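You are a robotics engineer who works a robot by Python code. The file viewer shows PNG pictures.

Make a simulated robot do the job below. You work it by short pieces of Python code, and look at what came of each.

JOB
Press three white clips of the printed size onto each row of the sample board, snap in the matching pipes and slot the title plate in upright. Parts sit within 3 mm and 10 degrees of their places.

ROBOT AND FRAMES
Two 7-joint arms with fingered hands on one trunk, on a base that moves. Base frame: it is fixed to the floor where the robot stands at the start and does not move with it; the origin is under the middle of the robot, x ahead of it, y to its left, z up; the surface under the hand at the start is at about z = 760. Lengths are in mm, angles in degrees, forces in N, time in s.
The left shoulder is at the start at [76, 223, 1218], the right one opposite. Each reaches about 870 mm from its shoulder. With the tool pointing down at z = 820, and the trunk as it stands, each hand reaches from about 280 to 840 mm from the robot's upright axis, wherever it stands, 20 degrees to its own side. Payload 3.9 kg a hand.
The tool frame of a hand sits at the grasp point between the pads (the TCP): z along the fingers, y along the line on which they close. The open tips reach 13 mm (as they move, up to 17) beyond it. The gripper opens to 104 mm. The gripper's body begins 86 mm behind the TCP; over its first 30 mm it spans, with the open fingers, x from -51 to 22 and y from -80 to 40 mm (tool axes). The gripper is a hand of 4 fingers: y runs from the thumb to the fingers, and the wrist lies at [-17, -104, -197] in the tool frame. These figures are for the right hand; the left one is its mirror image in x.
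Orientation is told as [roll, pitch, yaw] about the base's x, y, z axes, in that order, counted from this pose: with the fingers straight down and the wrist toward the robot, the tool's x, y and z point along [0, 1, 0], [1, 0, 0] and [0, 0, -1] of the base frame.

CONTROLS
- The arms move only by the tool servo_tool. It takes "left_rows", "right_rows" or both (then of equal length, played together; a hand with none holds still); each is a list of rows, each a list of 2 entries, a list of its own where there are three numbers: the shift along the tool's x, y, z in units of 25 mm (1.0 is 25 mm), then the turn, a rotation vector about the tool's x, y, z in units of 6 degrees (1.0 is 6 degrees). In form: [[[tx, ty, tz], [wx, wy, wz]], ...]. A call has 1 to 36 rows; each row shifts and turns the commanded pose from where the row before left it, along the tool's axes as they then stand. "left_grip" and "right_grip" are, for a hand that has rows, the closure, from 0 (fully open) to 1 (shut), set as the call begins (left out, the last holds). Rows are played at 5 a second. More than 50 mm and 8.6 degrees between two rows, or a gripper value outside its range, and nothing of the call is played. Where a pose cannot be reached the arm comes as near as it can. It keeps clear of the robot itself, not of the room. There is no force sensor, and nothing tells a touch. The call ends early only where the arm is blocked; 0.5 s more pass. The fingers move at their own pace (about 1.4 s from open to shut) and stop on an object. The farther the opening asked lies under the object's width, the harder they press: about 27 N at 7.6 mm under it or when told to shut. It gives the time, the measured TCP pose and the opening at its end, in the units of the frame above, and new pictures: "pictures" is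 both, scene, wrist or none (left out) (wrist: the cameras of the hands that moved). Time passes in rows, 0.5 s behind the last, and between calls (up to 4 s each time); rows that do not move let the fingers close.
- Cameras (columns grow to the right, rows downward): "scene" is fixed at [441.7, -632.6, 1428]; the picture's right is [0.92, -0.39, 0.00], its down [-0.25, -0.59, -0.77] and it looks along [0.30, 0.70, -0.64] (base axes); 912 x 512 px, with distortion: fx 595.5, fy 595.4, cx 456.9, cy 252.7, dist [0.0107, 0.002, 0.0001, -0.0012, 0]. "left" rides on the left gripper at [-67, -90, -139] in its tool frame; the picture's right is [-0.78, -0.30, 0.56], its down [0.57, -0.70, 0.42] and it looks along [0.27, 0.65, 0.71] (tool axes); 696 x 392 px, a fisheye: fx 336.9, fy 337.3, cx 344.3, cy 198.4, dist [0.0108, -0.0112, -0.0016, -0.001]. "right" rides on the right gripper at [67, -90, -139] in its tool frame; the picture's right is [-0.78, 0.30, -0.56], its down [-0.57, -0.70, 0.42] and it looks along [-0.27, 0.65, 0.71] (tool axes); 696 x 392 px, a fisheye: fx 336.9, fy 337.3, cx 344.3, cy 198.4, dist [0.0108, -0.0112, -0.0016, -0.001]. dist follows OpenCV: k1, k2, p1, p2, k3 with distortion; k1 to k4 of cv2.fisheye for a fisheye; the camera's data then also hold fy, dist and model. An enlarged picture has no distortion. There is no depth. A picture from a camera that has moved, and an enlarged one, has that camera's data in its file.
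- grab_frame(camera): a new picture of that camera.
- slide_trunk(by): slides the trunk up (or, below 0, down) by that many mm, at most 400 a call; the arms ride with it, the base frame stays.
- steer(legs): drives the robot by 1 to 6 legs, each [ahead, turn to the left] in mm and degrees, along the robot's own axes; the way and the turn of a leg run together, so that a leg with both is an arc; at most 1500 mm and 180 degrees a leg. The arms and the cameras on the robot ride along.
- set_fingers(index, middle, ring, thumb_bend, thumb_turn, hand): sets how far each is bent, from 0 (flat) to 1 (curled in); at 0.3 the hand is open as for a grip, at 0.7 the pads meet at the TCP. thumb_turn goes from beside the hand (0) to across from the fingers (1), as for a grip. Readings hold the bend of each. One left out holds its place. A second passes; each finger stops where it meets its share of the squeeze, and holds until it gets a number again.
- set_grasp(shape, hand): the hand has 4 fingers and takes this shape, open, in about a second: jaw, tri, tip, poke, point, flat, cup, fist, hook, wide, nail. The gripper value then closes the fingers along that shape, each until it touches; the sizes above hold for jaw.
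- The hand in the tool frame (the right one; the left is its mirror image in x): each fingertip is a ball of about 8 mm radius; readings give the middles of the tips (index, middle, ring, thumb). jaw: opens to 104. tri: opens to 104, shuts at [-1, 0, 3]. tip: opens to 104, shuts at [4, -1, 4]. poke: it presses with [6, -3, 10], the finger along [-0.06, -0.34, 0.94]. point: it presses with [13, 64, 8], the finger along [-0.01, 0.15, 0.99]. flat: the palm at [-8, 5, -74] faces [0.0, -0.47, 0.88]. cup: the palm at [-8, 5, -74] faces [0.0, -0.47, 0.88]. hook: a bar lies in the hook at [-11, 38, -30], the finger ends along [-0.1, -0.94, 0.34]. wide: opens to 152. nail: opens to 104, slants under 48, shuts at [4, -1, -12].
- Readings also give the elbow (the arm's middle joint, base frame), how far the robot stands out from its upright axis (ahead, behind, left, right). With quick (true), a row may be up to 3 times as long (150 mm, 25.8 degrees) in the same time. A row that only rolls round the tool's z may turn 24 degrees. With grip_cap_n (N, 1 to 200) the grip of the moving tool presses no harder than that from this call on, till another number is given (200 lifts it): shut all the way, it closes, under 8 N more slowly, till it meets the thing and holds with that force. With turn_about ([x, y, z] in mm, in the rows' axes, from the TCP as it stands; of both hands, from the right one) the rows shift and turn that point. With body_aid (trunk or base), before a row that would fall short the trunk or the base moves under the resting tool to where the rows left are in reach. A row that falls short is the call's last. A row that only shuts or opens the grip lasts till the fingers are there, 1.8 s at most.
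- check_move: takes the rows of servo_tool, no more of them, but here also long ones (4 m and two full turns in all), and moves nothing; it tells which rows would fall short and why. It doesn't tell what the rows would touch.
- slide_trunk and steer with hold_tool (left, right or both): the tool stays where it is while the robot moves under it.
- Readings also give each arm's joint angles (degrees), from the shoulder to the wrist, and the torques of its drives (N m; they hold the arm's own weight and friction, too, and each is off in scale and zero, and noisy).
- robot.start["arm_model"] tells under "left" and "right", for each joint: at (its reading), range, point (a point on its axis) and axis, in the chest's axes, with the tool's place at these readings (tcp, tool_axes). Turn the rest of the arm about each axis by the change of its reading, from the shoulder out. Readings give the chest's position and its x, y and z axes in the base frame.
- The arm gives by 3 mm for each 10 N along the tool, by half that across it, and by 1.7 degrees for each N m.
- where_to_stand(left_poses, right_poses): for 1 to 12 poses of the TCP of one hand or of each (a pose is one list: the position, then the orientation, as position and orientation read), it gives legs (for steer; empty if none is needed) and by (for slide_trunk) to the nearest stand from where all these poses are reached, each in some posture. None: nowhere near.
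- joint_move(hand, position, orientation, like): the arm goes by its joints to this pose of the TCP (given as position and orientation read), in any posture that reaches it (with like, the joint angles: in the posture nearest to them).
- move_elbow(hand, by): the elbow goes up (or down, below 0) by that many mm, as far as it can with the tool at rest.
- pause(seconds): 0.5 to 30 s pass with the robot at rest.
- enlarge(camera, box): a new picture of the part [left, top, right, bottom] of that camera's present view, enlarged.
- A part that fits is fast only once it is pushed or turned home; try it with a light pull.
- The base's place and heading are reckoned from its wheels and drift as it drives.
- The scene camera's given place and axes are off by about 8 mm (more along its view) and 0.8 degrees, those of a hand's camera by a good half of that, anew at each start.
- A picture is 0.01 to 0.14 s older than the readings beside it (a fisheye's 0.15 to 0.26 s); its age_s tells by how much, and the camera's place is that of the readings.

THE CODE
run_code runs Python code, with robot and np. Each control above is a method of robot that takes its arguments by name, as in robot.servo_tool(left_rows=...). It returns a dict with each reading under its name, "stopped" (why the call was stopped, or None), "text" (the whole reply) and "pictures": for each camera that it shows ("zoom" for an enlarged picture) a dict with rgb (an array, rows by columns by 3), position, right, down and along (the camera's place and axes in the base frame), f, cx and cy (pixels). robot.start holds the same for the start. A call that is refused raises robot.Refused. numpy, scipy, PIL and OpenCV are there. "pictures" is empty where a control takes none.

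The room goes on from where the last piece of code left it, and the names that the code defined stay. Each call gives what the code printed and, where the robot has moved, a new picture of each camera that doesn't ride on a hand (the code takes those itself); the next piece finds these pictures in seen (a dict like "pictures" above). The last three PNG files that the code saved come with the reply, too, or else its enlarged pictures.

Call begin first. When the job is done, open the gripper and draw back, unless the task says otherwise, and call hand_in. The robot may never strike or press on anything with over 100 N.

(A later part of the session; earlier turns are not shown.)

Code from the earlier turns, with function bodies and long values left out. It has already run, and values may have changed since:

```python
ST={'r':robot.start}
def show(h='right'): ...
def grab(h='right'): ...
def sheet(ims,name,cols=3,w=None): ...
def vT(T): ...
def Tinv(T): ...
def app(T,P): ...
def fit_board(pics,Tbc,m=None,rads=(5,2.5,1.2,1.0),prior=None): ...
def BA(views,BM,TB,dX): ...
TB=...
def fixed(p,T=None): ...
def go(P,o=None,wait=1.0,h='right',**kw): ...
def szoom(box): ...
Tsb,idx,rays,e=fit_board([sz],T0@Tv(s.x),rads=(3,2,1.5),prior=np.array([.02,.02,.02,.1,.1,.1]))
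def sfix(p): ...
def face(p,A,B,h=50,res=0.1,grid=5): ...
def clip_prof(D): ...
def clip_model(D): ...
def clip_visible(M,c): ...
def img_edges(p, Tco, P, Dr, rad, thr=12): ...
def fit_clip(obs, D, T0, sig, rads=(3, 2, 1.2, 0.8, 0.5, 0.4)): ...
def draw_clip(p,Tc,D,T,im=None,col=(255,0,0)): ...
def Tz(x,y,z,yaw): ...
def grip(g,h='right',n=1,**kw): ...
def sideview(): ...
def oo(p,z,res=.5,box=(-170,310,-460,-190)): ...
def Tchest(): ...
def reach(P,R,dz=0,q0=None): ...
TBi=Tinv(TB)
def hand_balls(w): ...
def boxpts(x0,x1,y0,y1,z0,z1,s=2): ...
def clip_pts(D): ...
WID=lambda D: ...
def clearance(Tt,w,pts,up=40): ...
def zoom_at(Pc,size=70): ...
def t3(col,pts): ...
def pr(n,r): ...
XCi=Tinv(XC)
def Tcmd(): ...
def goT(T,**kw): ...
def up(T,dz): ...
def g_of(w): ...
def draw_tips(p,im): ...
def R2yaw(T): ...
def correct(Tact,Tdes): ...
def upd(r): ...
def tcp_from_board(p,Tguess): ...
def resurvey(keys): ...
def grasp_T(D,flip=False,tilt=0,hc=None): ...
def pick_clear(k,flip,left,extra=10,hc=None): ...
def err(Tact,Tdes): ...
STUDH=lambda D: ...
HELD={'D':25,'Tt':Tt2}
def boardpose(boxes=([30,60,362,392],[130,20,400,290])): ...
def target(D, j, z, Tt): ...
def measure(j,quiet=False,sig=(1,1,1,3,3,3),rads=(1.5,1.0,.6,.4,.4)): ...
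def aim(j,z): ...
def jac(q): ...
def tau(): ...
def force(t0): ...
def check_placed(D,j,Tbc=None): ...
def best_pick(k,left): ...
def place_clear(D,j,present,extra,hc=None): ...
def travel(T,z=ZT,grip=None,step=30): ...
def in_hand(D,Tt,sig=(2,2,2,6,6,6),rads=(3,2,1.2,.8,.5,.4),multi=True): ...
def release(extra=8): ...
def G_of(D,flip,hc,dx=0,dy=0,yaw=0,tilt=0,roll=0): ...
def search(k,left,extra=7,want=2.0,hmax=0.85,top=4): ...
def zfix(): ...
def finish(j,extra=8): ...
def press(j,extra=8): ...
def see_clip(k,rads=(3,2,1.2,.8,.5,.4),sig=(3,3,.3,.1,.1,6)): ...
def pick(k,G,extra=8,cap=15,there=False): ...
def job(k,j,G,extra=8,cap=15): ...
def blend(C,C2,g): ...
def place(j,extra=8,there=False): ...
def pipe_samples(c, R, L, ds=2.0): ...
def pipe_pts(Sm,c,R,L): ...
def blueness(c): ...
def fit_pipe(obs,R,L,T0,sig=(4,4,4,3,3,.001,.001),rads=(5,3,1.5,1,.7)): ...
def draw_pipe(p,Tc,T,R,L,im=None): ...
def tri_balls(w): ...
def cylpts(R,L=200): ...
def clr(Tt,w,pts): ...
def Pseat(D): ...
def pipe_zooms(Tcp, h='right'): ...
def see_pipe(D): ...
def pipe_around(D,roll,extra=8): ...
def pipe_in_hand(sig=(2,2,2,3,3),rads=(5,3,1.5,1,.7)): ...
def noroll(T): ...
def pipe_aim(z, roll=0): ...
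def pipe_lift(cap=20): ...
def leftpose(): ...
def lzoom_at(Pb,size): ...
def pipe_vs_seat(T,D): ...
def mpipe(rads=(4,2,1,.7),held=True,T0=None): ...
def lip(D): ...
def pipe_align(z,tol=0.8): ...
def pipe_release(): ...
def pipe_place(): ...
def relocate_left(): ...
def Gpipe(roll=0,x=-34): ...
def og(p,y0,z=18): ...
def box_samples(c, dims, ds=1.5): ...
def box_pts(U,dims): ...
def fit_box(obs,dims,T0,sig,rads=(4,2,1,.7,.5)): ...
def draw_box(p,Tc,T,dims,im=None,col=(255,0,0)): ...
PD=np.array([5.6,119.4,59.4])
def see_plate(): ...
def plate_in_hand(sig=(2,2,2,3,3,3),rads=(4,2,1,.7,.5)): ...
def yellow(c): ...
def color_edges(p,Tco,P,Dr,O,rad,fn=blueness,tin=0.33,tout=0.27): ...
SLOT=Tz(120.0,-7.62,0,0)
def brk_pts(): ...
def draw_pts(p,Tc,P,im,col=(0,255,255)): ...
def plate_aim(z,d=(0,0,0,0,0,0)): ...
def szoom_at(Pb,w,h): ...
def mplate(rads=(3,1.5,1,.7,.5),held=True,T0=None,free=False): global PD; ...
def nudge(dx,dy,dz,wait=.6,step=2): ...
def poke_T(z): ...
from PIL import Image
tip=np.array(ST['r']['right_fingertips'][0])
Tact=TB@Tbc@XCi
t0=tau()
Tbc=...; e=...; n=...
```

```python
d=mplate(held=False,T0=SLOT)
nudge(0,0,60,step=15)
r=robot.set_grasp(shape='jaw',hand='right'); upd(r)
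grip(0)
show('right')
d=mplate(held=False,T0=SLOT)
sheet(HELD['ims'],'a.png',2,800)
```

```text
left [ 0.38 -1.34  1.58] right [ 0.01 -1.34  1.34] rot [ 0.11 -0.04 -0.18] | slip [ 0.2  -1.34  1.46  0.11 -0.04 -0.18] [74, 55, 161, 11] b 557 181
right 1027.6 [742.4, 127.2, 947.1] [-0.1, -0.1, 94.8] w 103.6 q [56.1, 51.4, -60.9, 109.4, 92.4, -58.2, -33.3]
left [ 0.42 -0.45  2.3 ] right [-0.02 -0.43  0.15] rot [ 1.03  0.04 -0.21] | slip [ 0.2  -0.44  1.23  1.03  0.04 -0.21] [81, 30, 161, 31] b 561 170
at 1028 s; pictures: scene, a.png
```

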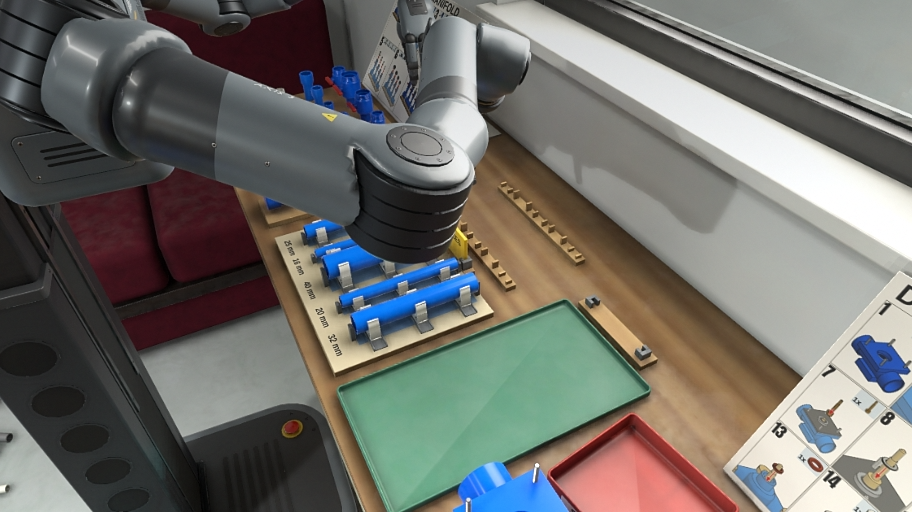

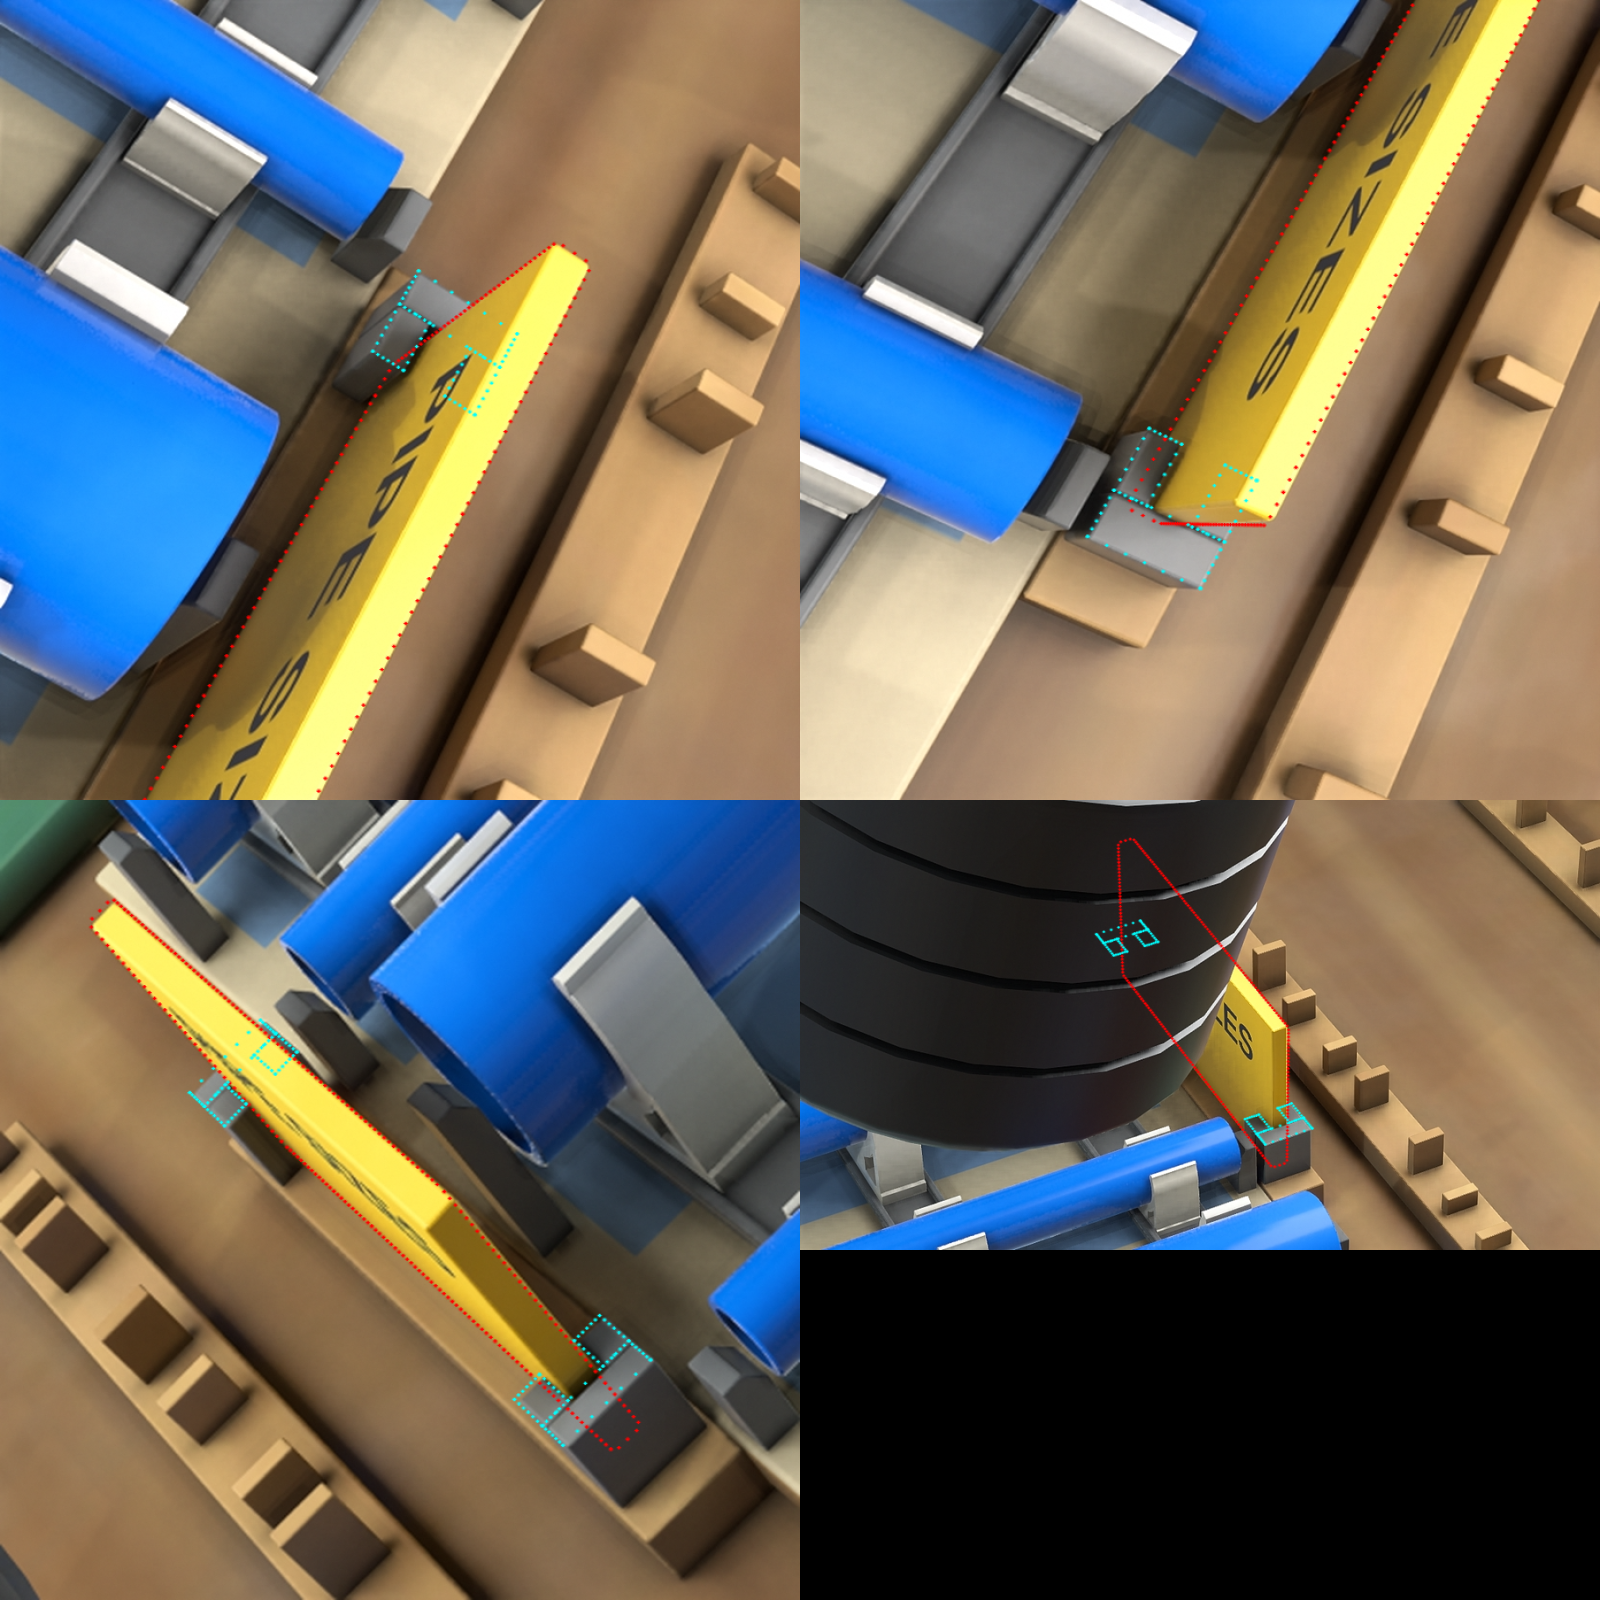

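```python
go([742,110,1010],[0,0,90],step=20,wait=0.5)
go([760,-130,1010],[0,0,45],step=20,wait=1.0)
show('right')
print(ST['r']['right_elbow'])
```

```text
right 1033.4 [760.3, -129.2, 1014.9] [0.2, -0.2, 45.4] w 103.6 q [37.9, 97.6, -45.9, 125.7, 95.9, -39.8, -5.4]
[396.2, -370.6, 1292.4]
at 1033 s; pictures: scene
```

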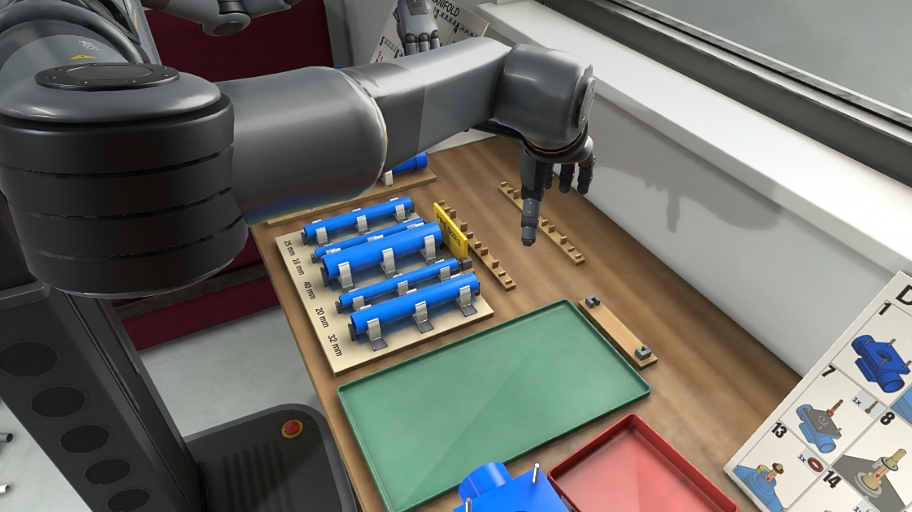

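```python
Tlb,lz=leftpose()
obs=[(lzoom_at(app(SLOT,[0,0,18]),75),Tlb),(szoom_at(app(SLOT,[0,0,25]),90,75),Tsb)]
T,dm,n=fit_box(obs,PD,SLOT,[2,2,2,2,2,2]+[.001]*3,(3,1.5,1,.7,.5))
print('plate',vT(Tinv(SLOT)@T),n)
ims=[draw_pts(z,Tc,brk_pts(),draw_box(z,Tc,T,PD)) for z,Tc in obs]
sheet(ims,'a.png',2,900)
z=robot.enlarge(camera='scene',box=[265,180,525,380])['pictures']['zoom']['rgb']; Image.fromarray(z).save('b.png')
```

```text
plate [ 0.1  -0.69  0.27  0.03 -0.05 -0.07] [(163, 169), (145, 149)]
at 1033 s; pictures: a.png, b.png
```

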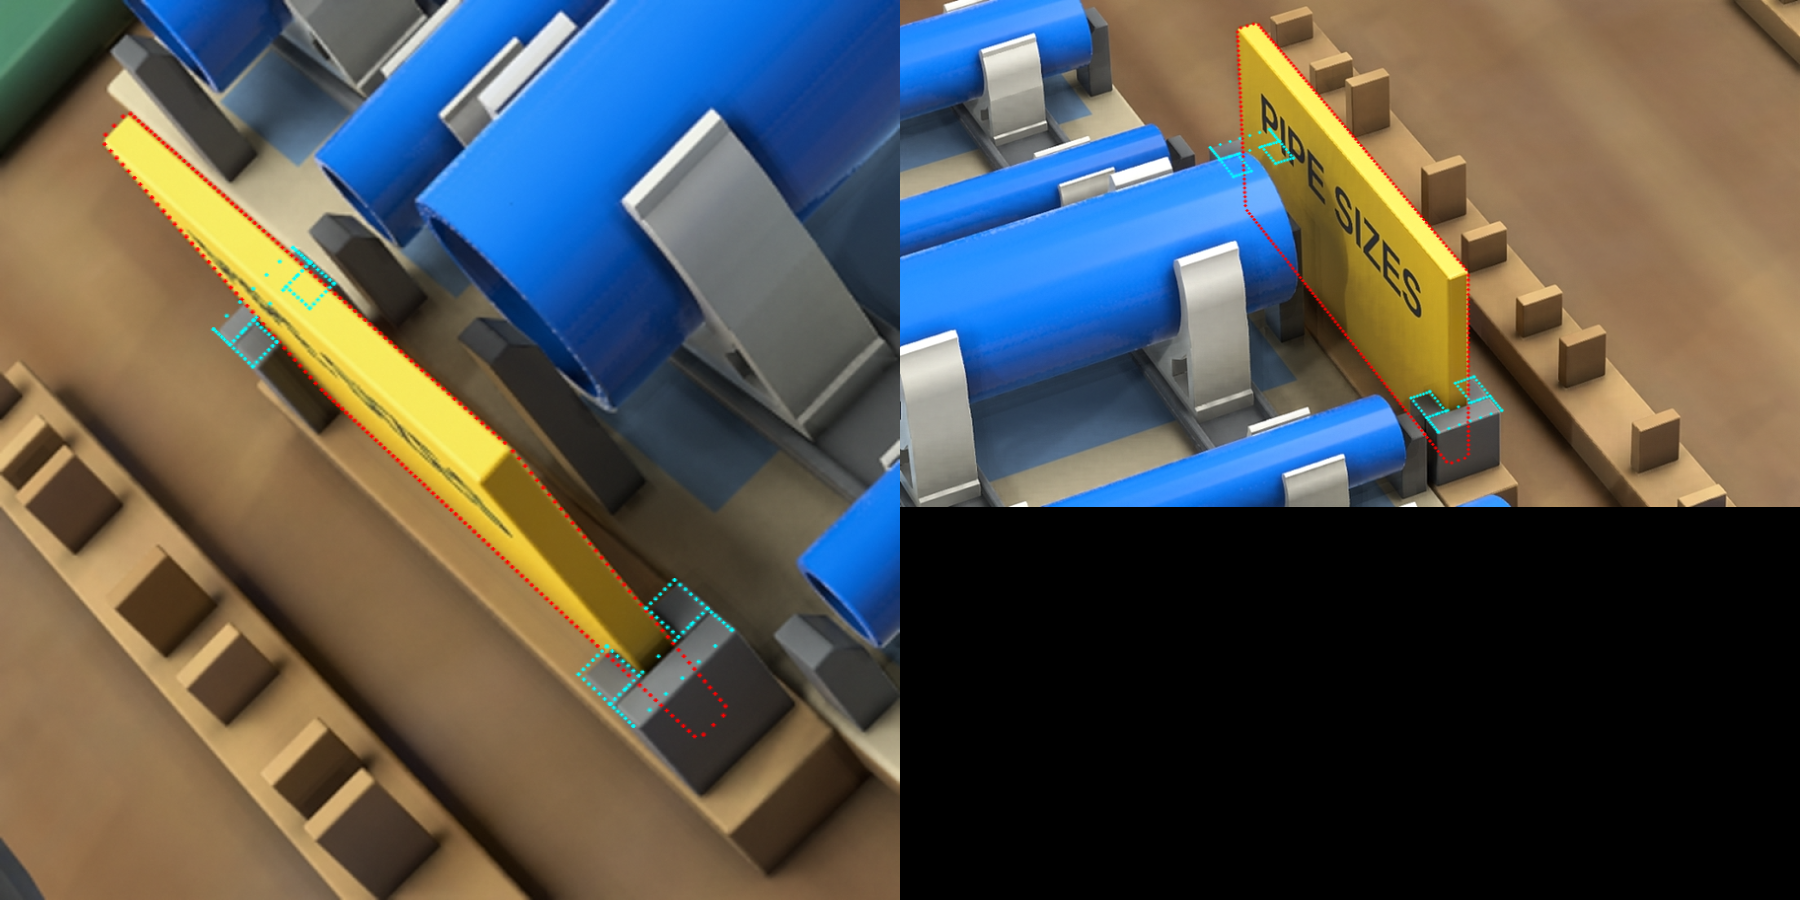

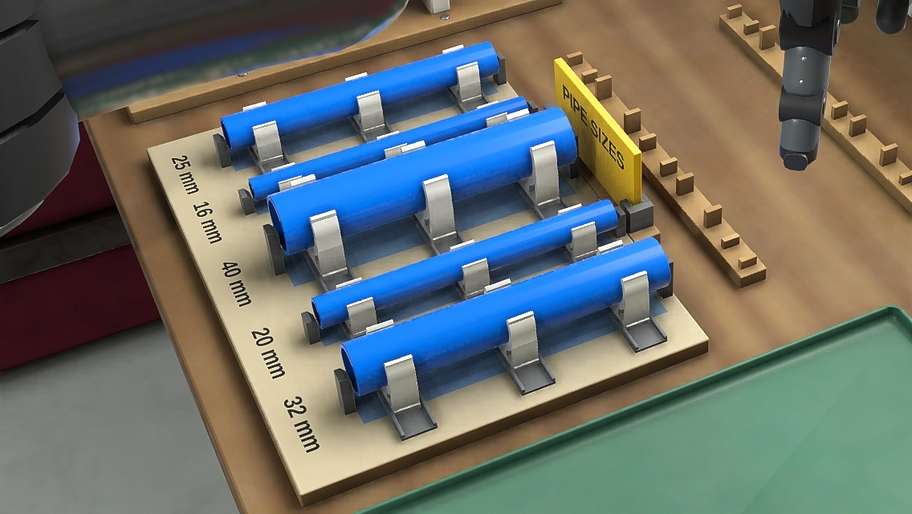

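```python
ims=[]
for D in (25,16,40,20,32):
    T0=Pseat(D)
    obs=[(lzoom_at(T0[:3,3],170),Tlb),(szoom_at(T0[:3,3],150,110),Tsb)]
    try:
        T,R_,L_,n=fit_pipe(obs,D/2-.2,199.5,T0,sig=(2,2,2,2,2,.2,.3),rads=(2,1,.7))
        d=pipe_vs_seat(T,D); print(D,'x',round(d[1,0],2),'y',d[:,1],'z',d[:,2],n)
        ims+= [draw_pipe(z,Tc,T,R_,L_) for z,Tc in obs[:1]]
    except Exception as ex: print(D,ex)
sheet(ims,'a.png',3,640)
go([760,430,1020],[0,0,-80],h='left',step=20,wait=0.5)
grip(0,h='left'); show('left'); print(ST['r']['left_elbow'],ST['r']['stands out'])
```

```text
25 x -0.08 y [-0.03 -0.12 -0.21] z [0.12 0.13 0.14] [28, 245, 21]
16 x -0.05 y [0.11 0.11 0.11] z [0.02 0.1  0.18] [32, 229, 16]
40 x -0.01 y [-0.13 -0.1  -0.06] z [0.22 0.3  0.38] [32, 176, 14]
20 x -0.07 y [-0.13 -0.08 -0.04] z [0.24 0.27 0.3 ] [21, 204, 25]
32 x -0.02 y [ 0.46  0.07 -0.32] z [0.37 0.36 0.34] [26, 253, 26]
left 1040.2 [759.4, 430.7, 1021.8] [0.0, -0.3, -80.2] w 95.6 q [23.6, 53.8, -3.3, 104.0, 92.6, -94.9, -50.2]
[425.0, 578.8, 1103.8] [597.0, 235.0, 523.0, 577.0]
at 1040 s; pictures: scene, a.png
```

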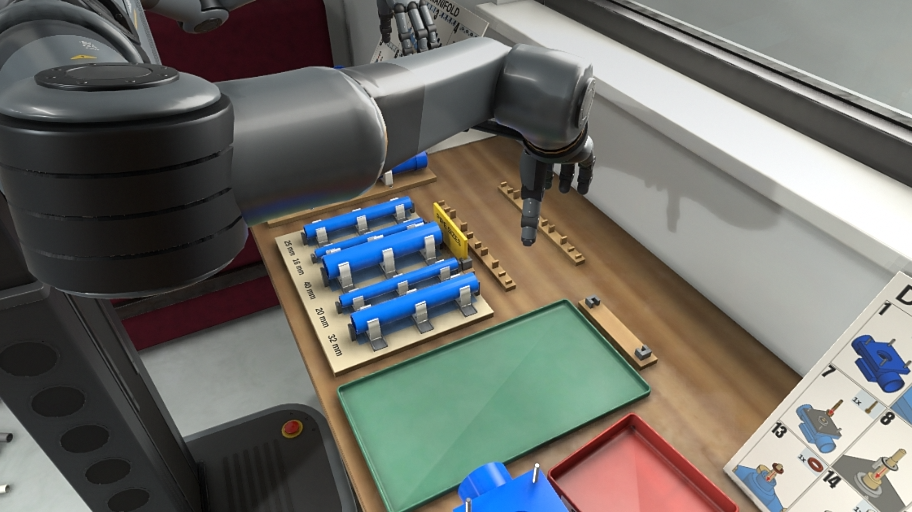

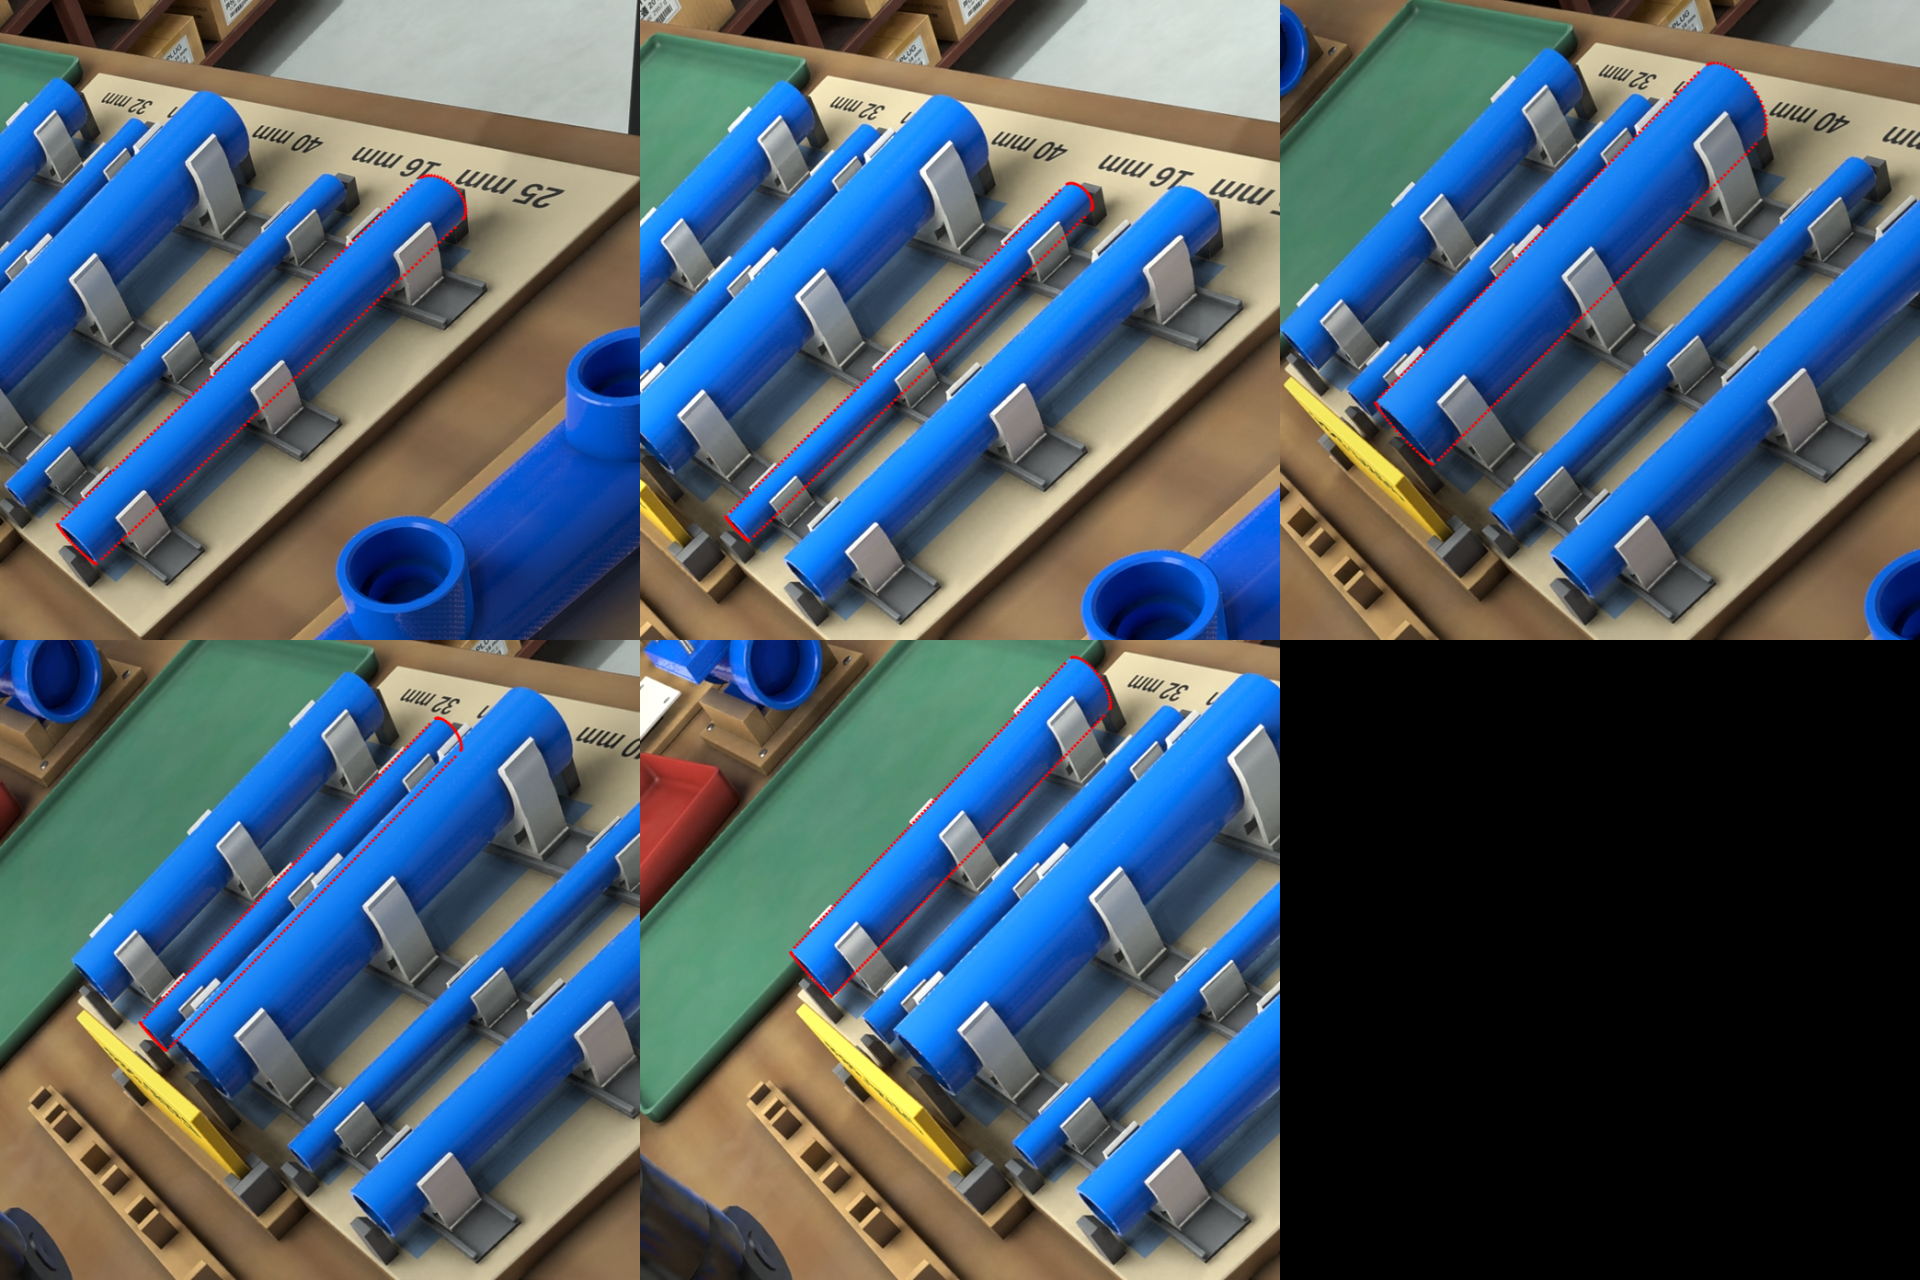

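```python
upd(robot.pause(seconds=2))
s0=robot.start['pictures']['scene']['rgb']
s1=robot.grab_frame(camera='scene')['pictures']['scene']['rgb']
df=np.clip(np.abs(s0.astype(int)-s1.astype(int))*3,0,255).astype(np.uint8)
l=robot.grab_frame(camera='left')['pictures']['left']['rgb']; rr=robot.grab_frame(camera='right')['pictures']['right']['rgb']
Image.fromarray(np.vstack([np.hstack([s0,s1]),np.hstack([df,((s0.astype(int)+s1)//2).astype(np.uint8)])])).save('a.png')
Image.fromarray(np.hstack([l,rr])).save('b.png')
print(ST['r']['left_gripper_width'],ST['r']['right_gripper_width'])
```

```text
95.6 103.6
at 1044 s; pictures: scene, a.png, b.png
```

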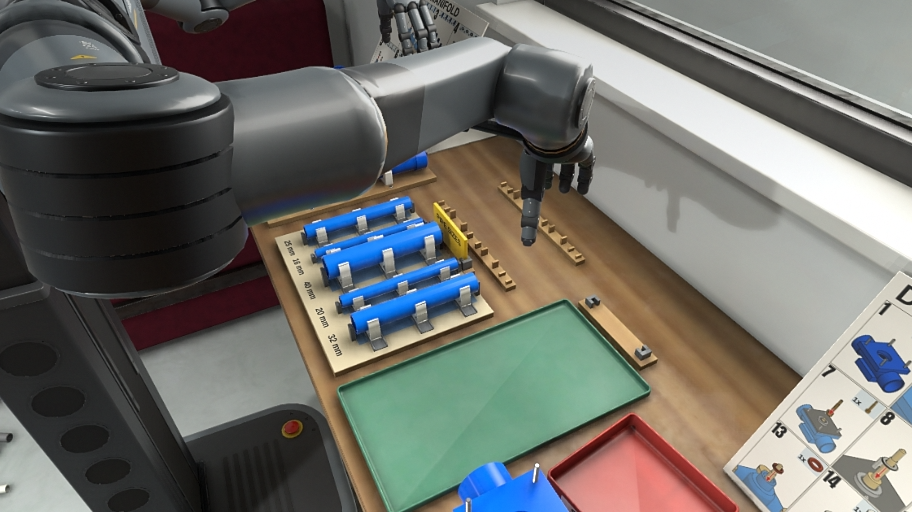

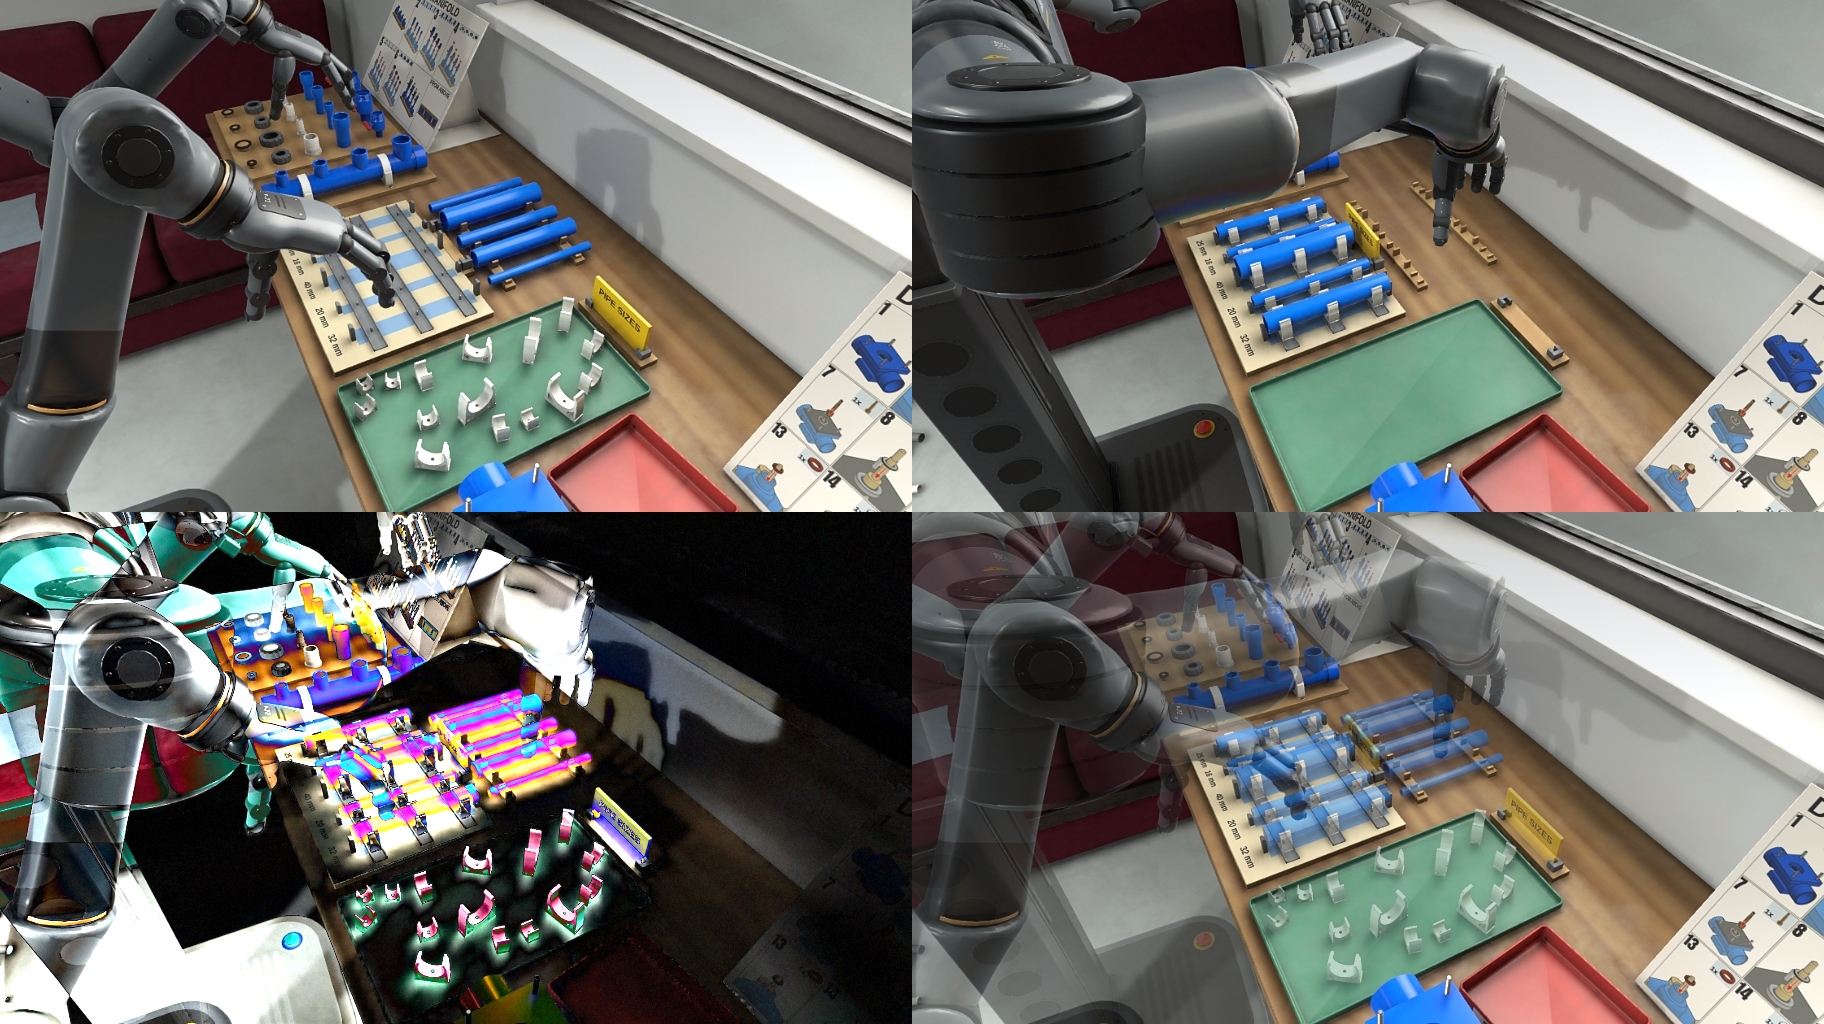

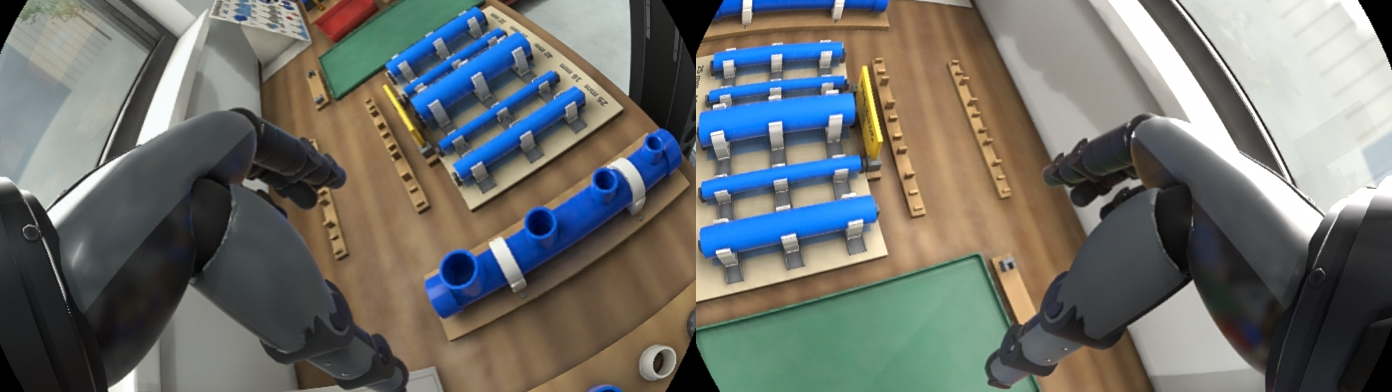

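```python
for k in ('left_shape','left_bend','left_fingertips','right_bend','right_fingertips','left_joint torques'): print(k,ST['r'][k])
r=robot.servo_tool(left_rows=[[[0,0,0],[0,0,0]]]*6,left_grip=0.0); upd(r)
print(r['left_gripper_width'],r['left_bend'],r['left_fingertips'],r['stopped'])
z=robot.enlarge(camera='scene',box=[330,0,510,100])['pictures']['zoom']['rgb']; Image.fromarray(z).save('a.png')
```

```text
left_shape jaw
left_bend [0.31, 0.3, 0.3, 0.36, 0.98]
left_fingertips [[-11.9, 57.5, 3.6], [11.0, 59.6, 4.0], [35.4, 59.3, 1.0], [0.3, -59.8, 0.7]]
right_bend [0.3, 0.3, 0.3, 0.3, 0.98]
right_fingertips [[11.5, 59.0, 3.3], [-10.7, 59.5, 3.6], [-35.4, 59.9, -0.4], [0.2, -60.3, 0.7]]
left_joint torques [13.34, 10.53, 8.04, 4.17, -0.08, 0.38, 0.01]
95.6 [0.31, 0.3, 0.3, 0.36, 0.98] [[-11.9, 57.5, 3.6], [11.0, 59.6, 4.0], [35.4, 59.3, 1.0], [0.3, -59.8, 0.7]] None
at 1048 s; pictures: scene, a.png
```

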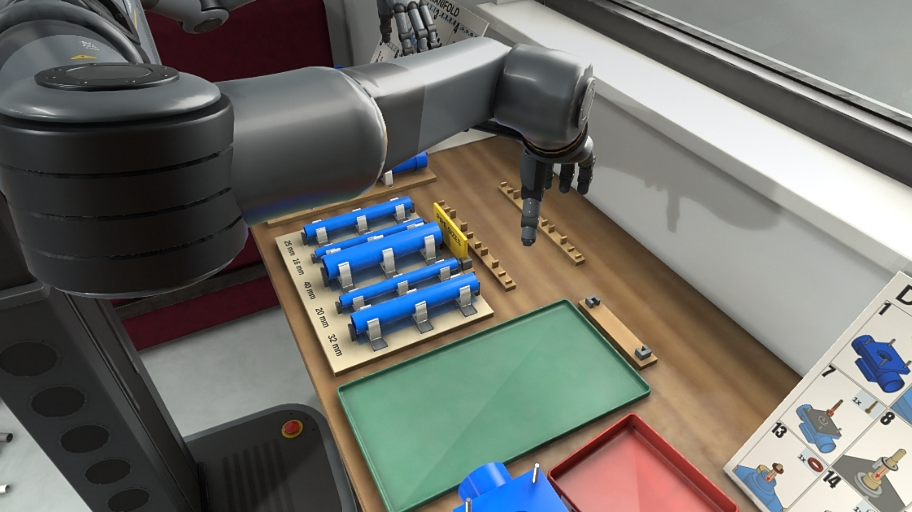

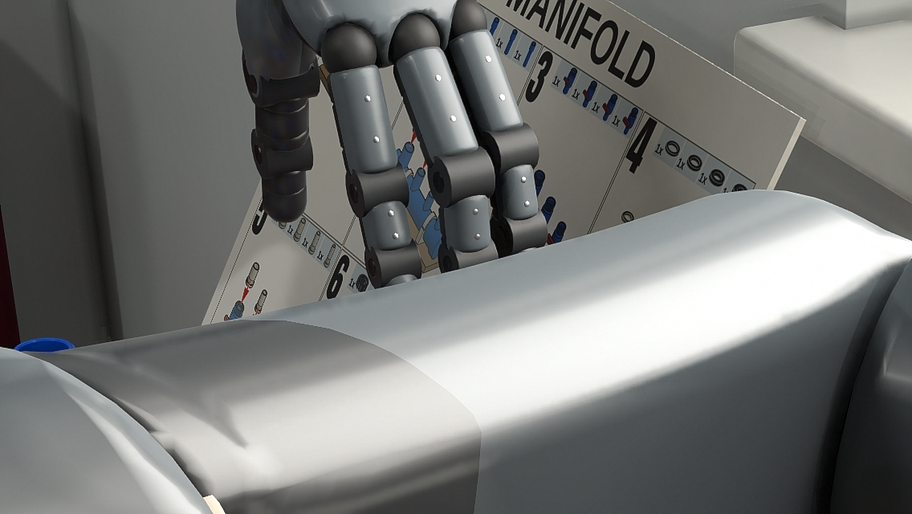

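```python
go([700,400,1030],[0,0,-70],h='left',step=15,wait=1.5)
show('left'); print(ST['r']['left_bend'])
z=robot.enlarge(camera='scene',box=[265,180,525,380])['pictures']['zoom']['rgb']; Image.fromarray(z).save('a.png')
l=robot.grab_frame(camera='left')['pictures']['left']['rgb']; Image.fromarray(l).save('b.png')
```

```text
left 1053.0 [699.9, 400.3, 1033.7] [0.0, -0.2, -70.3] w 95.6 q [9.6, 55.6, 4.6, 124.2, 90.0, -89.5, -33.1]
[0.31, 0.3, 0.3, 0.36, 0.98]
at 1053 s; pictures: scene, a.png, b.png
```

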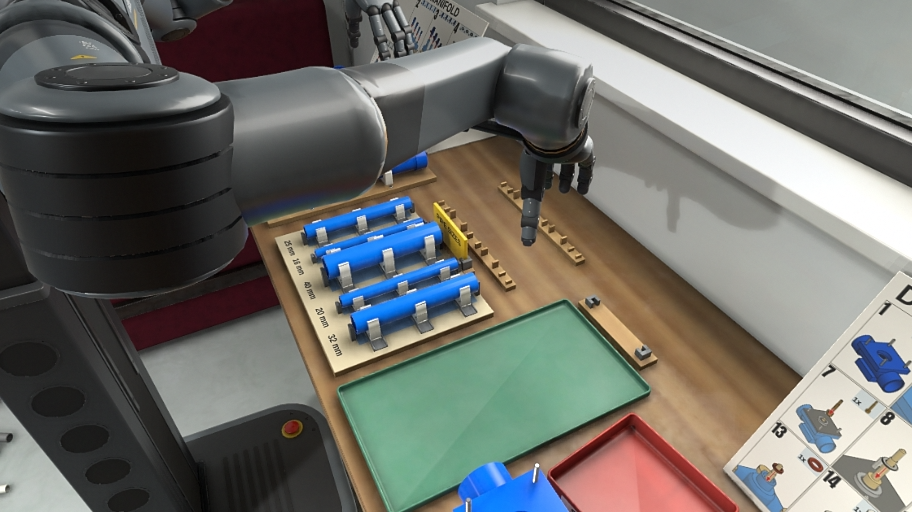

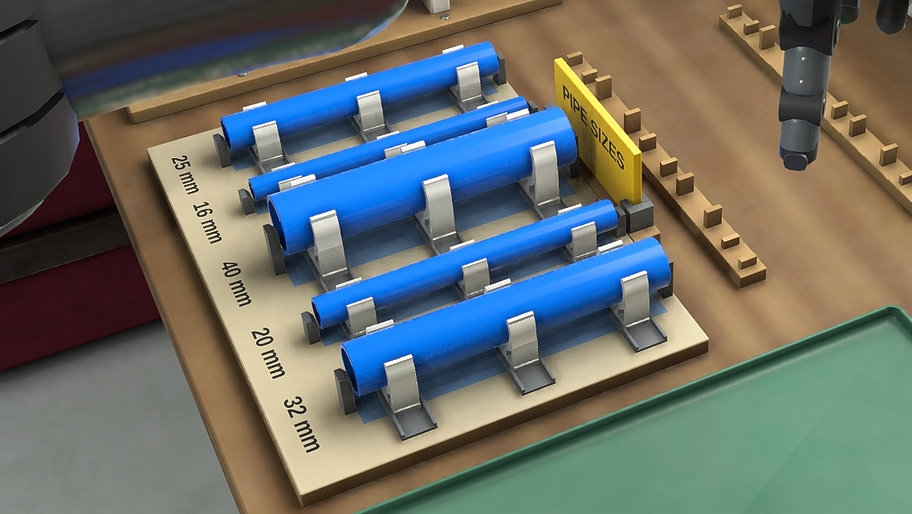

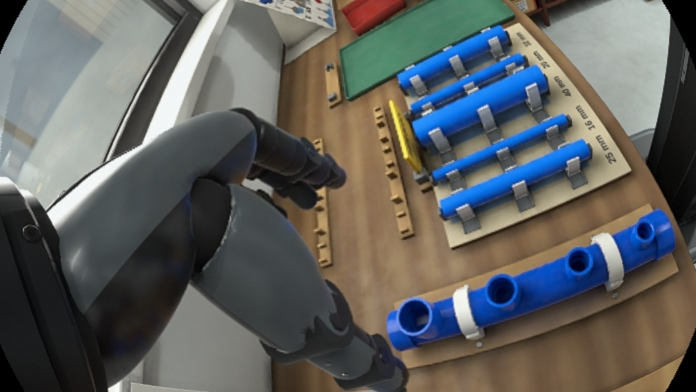

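Request:
hand_in()

```text
Handed in.
```

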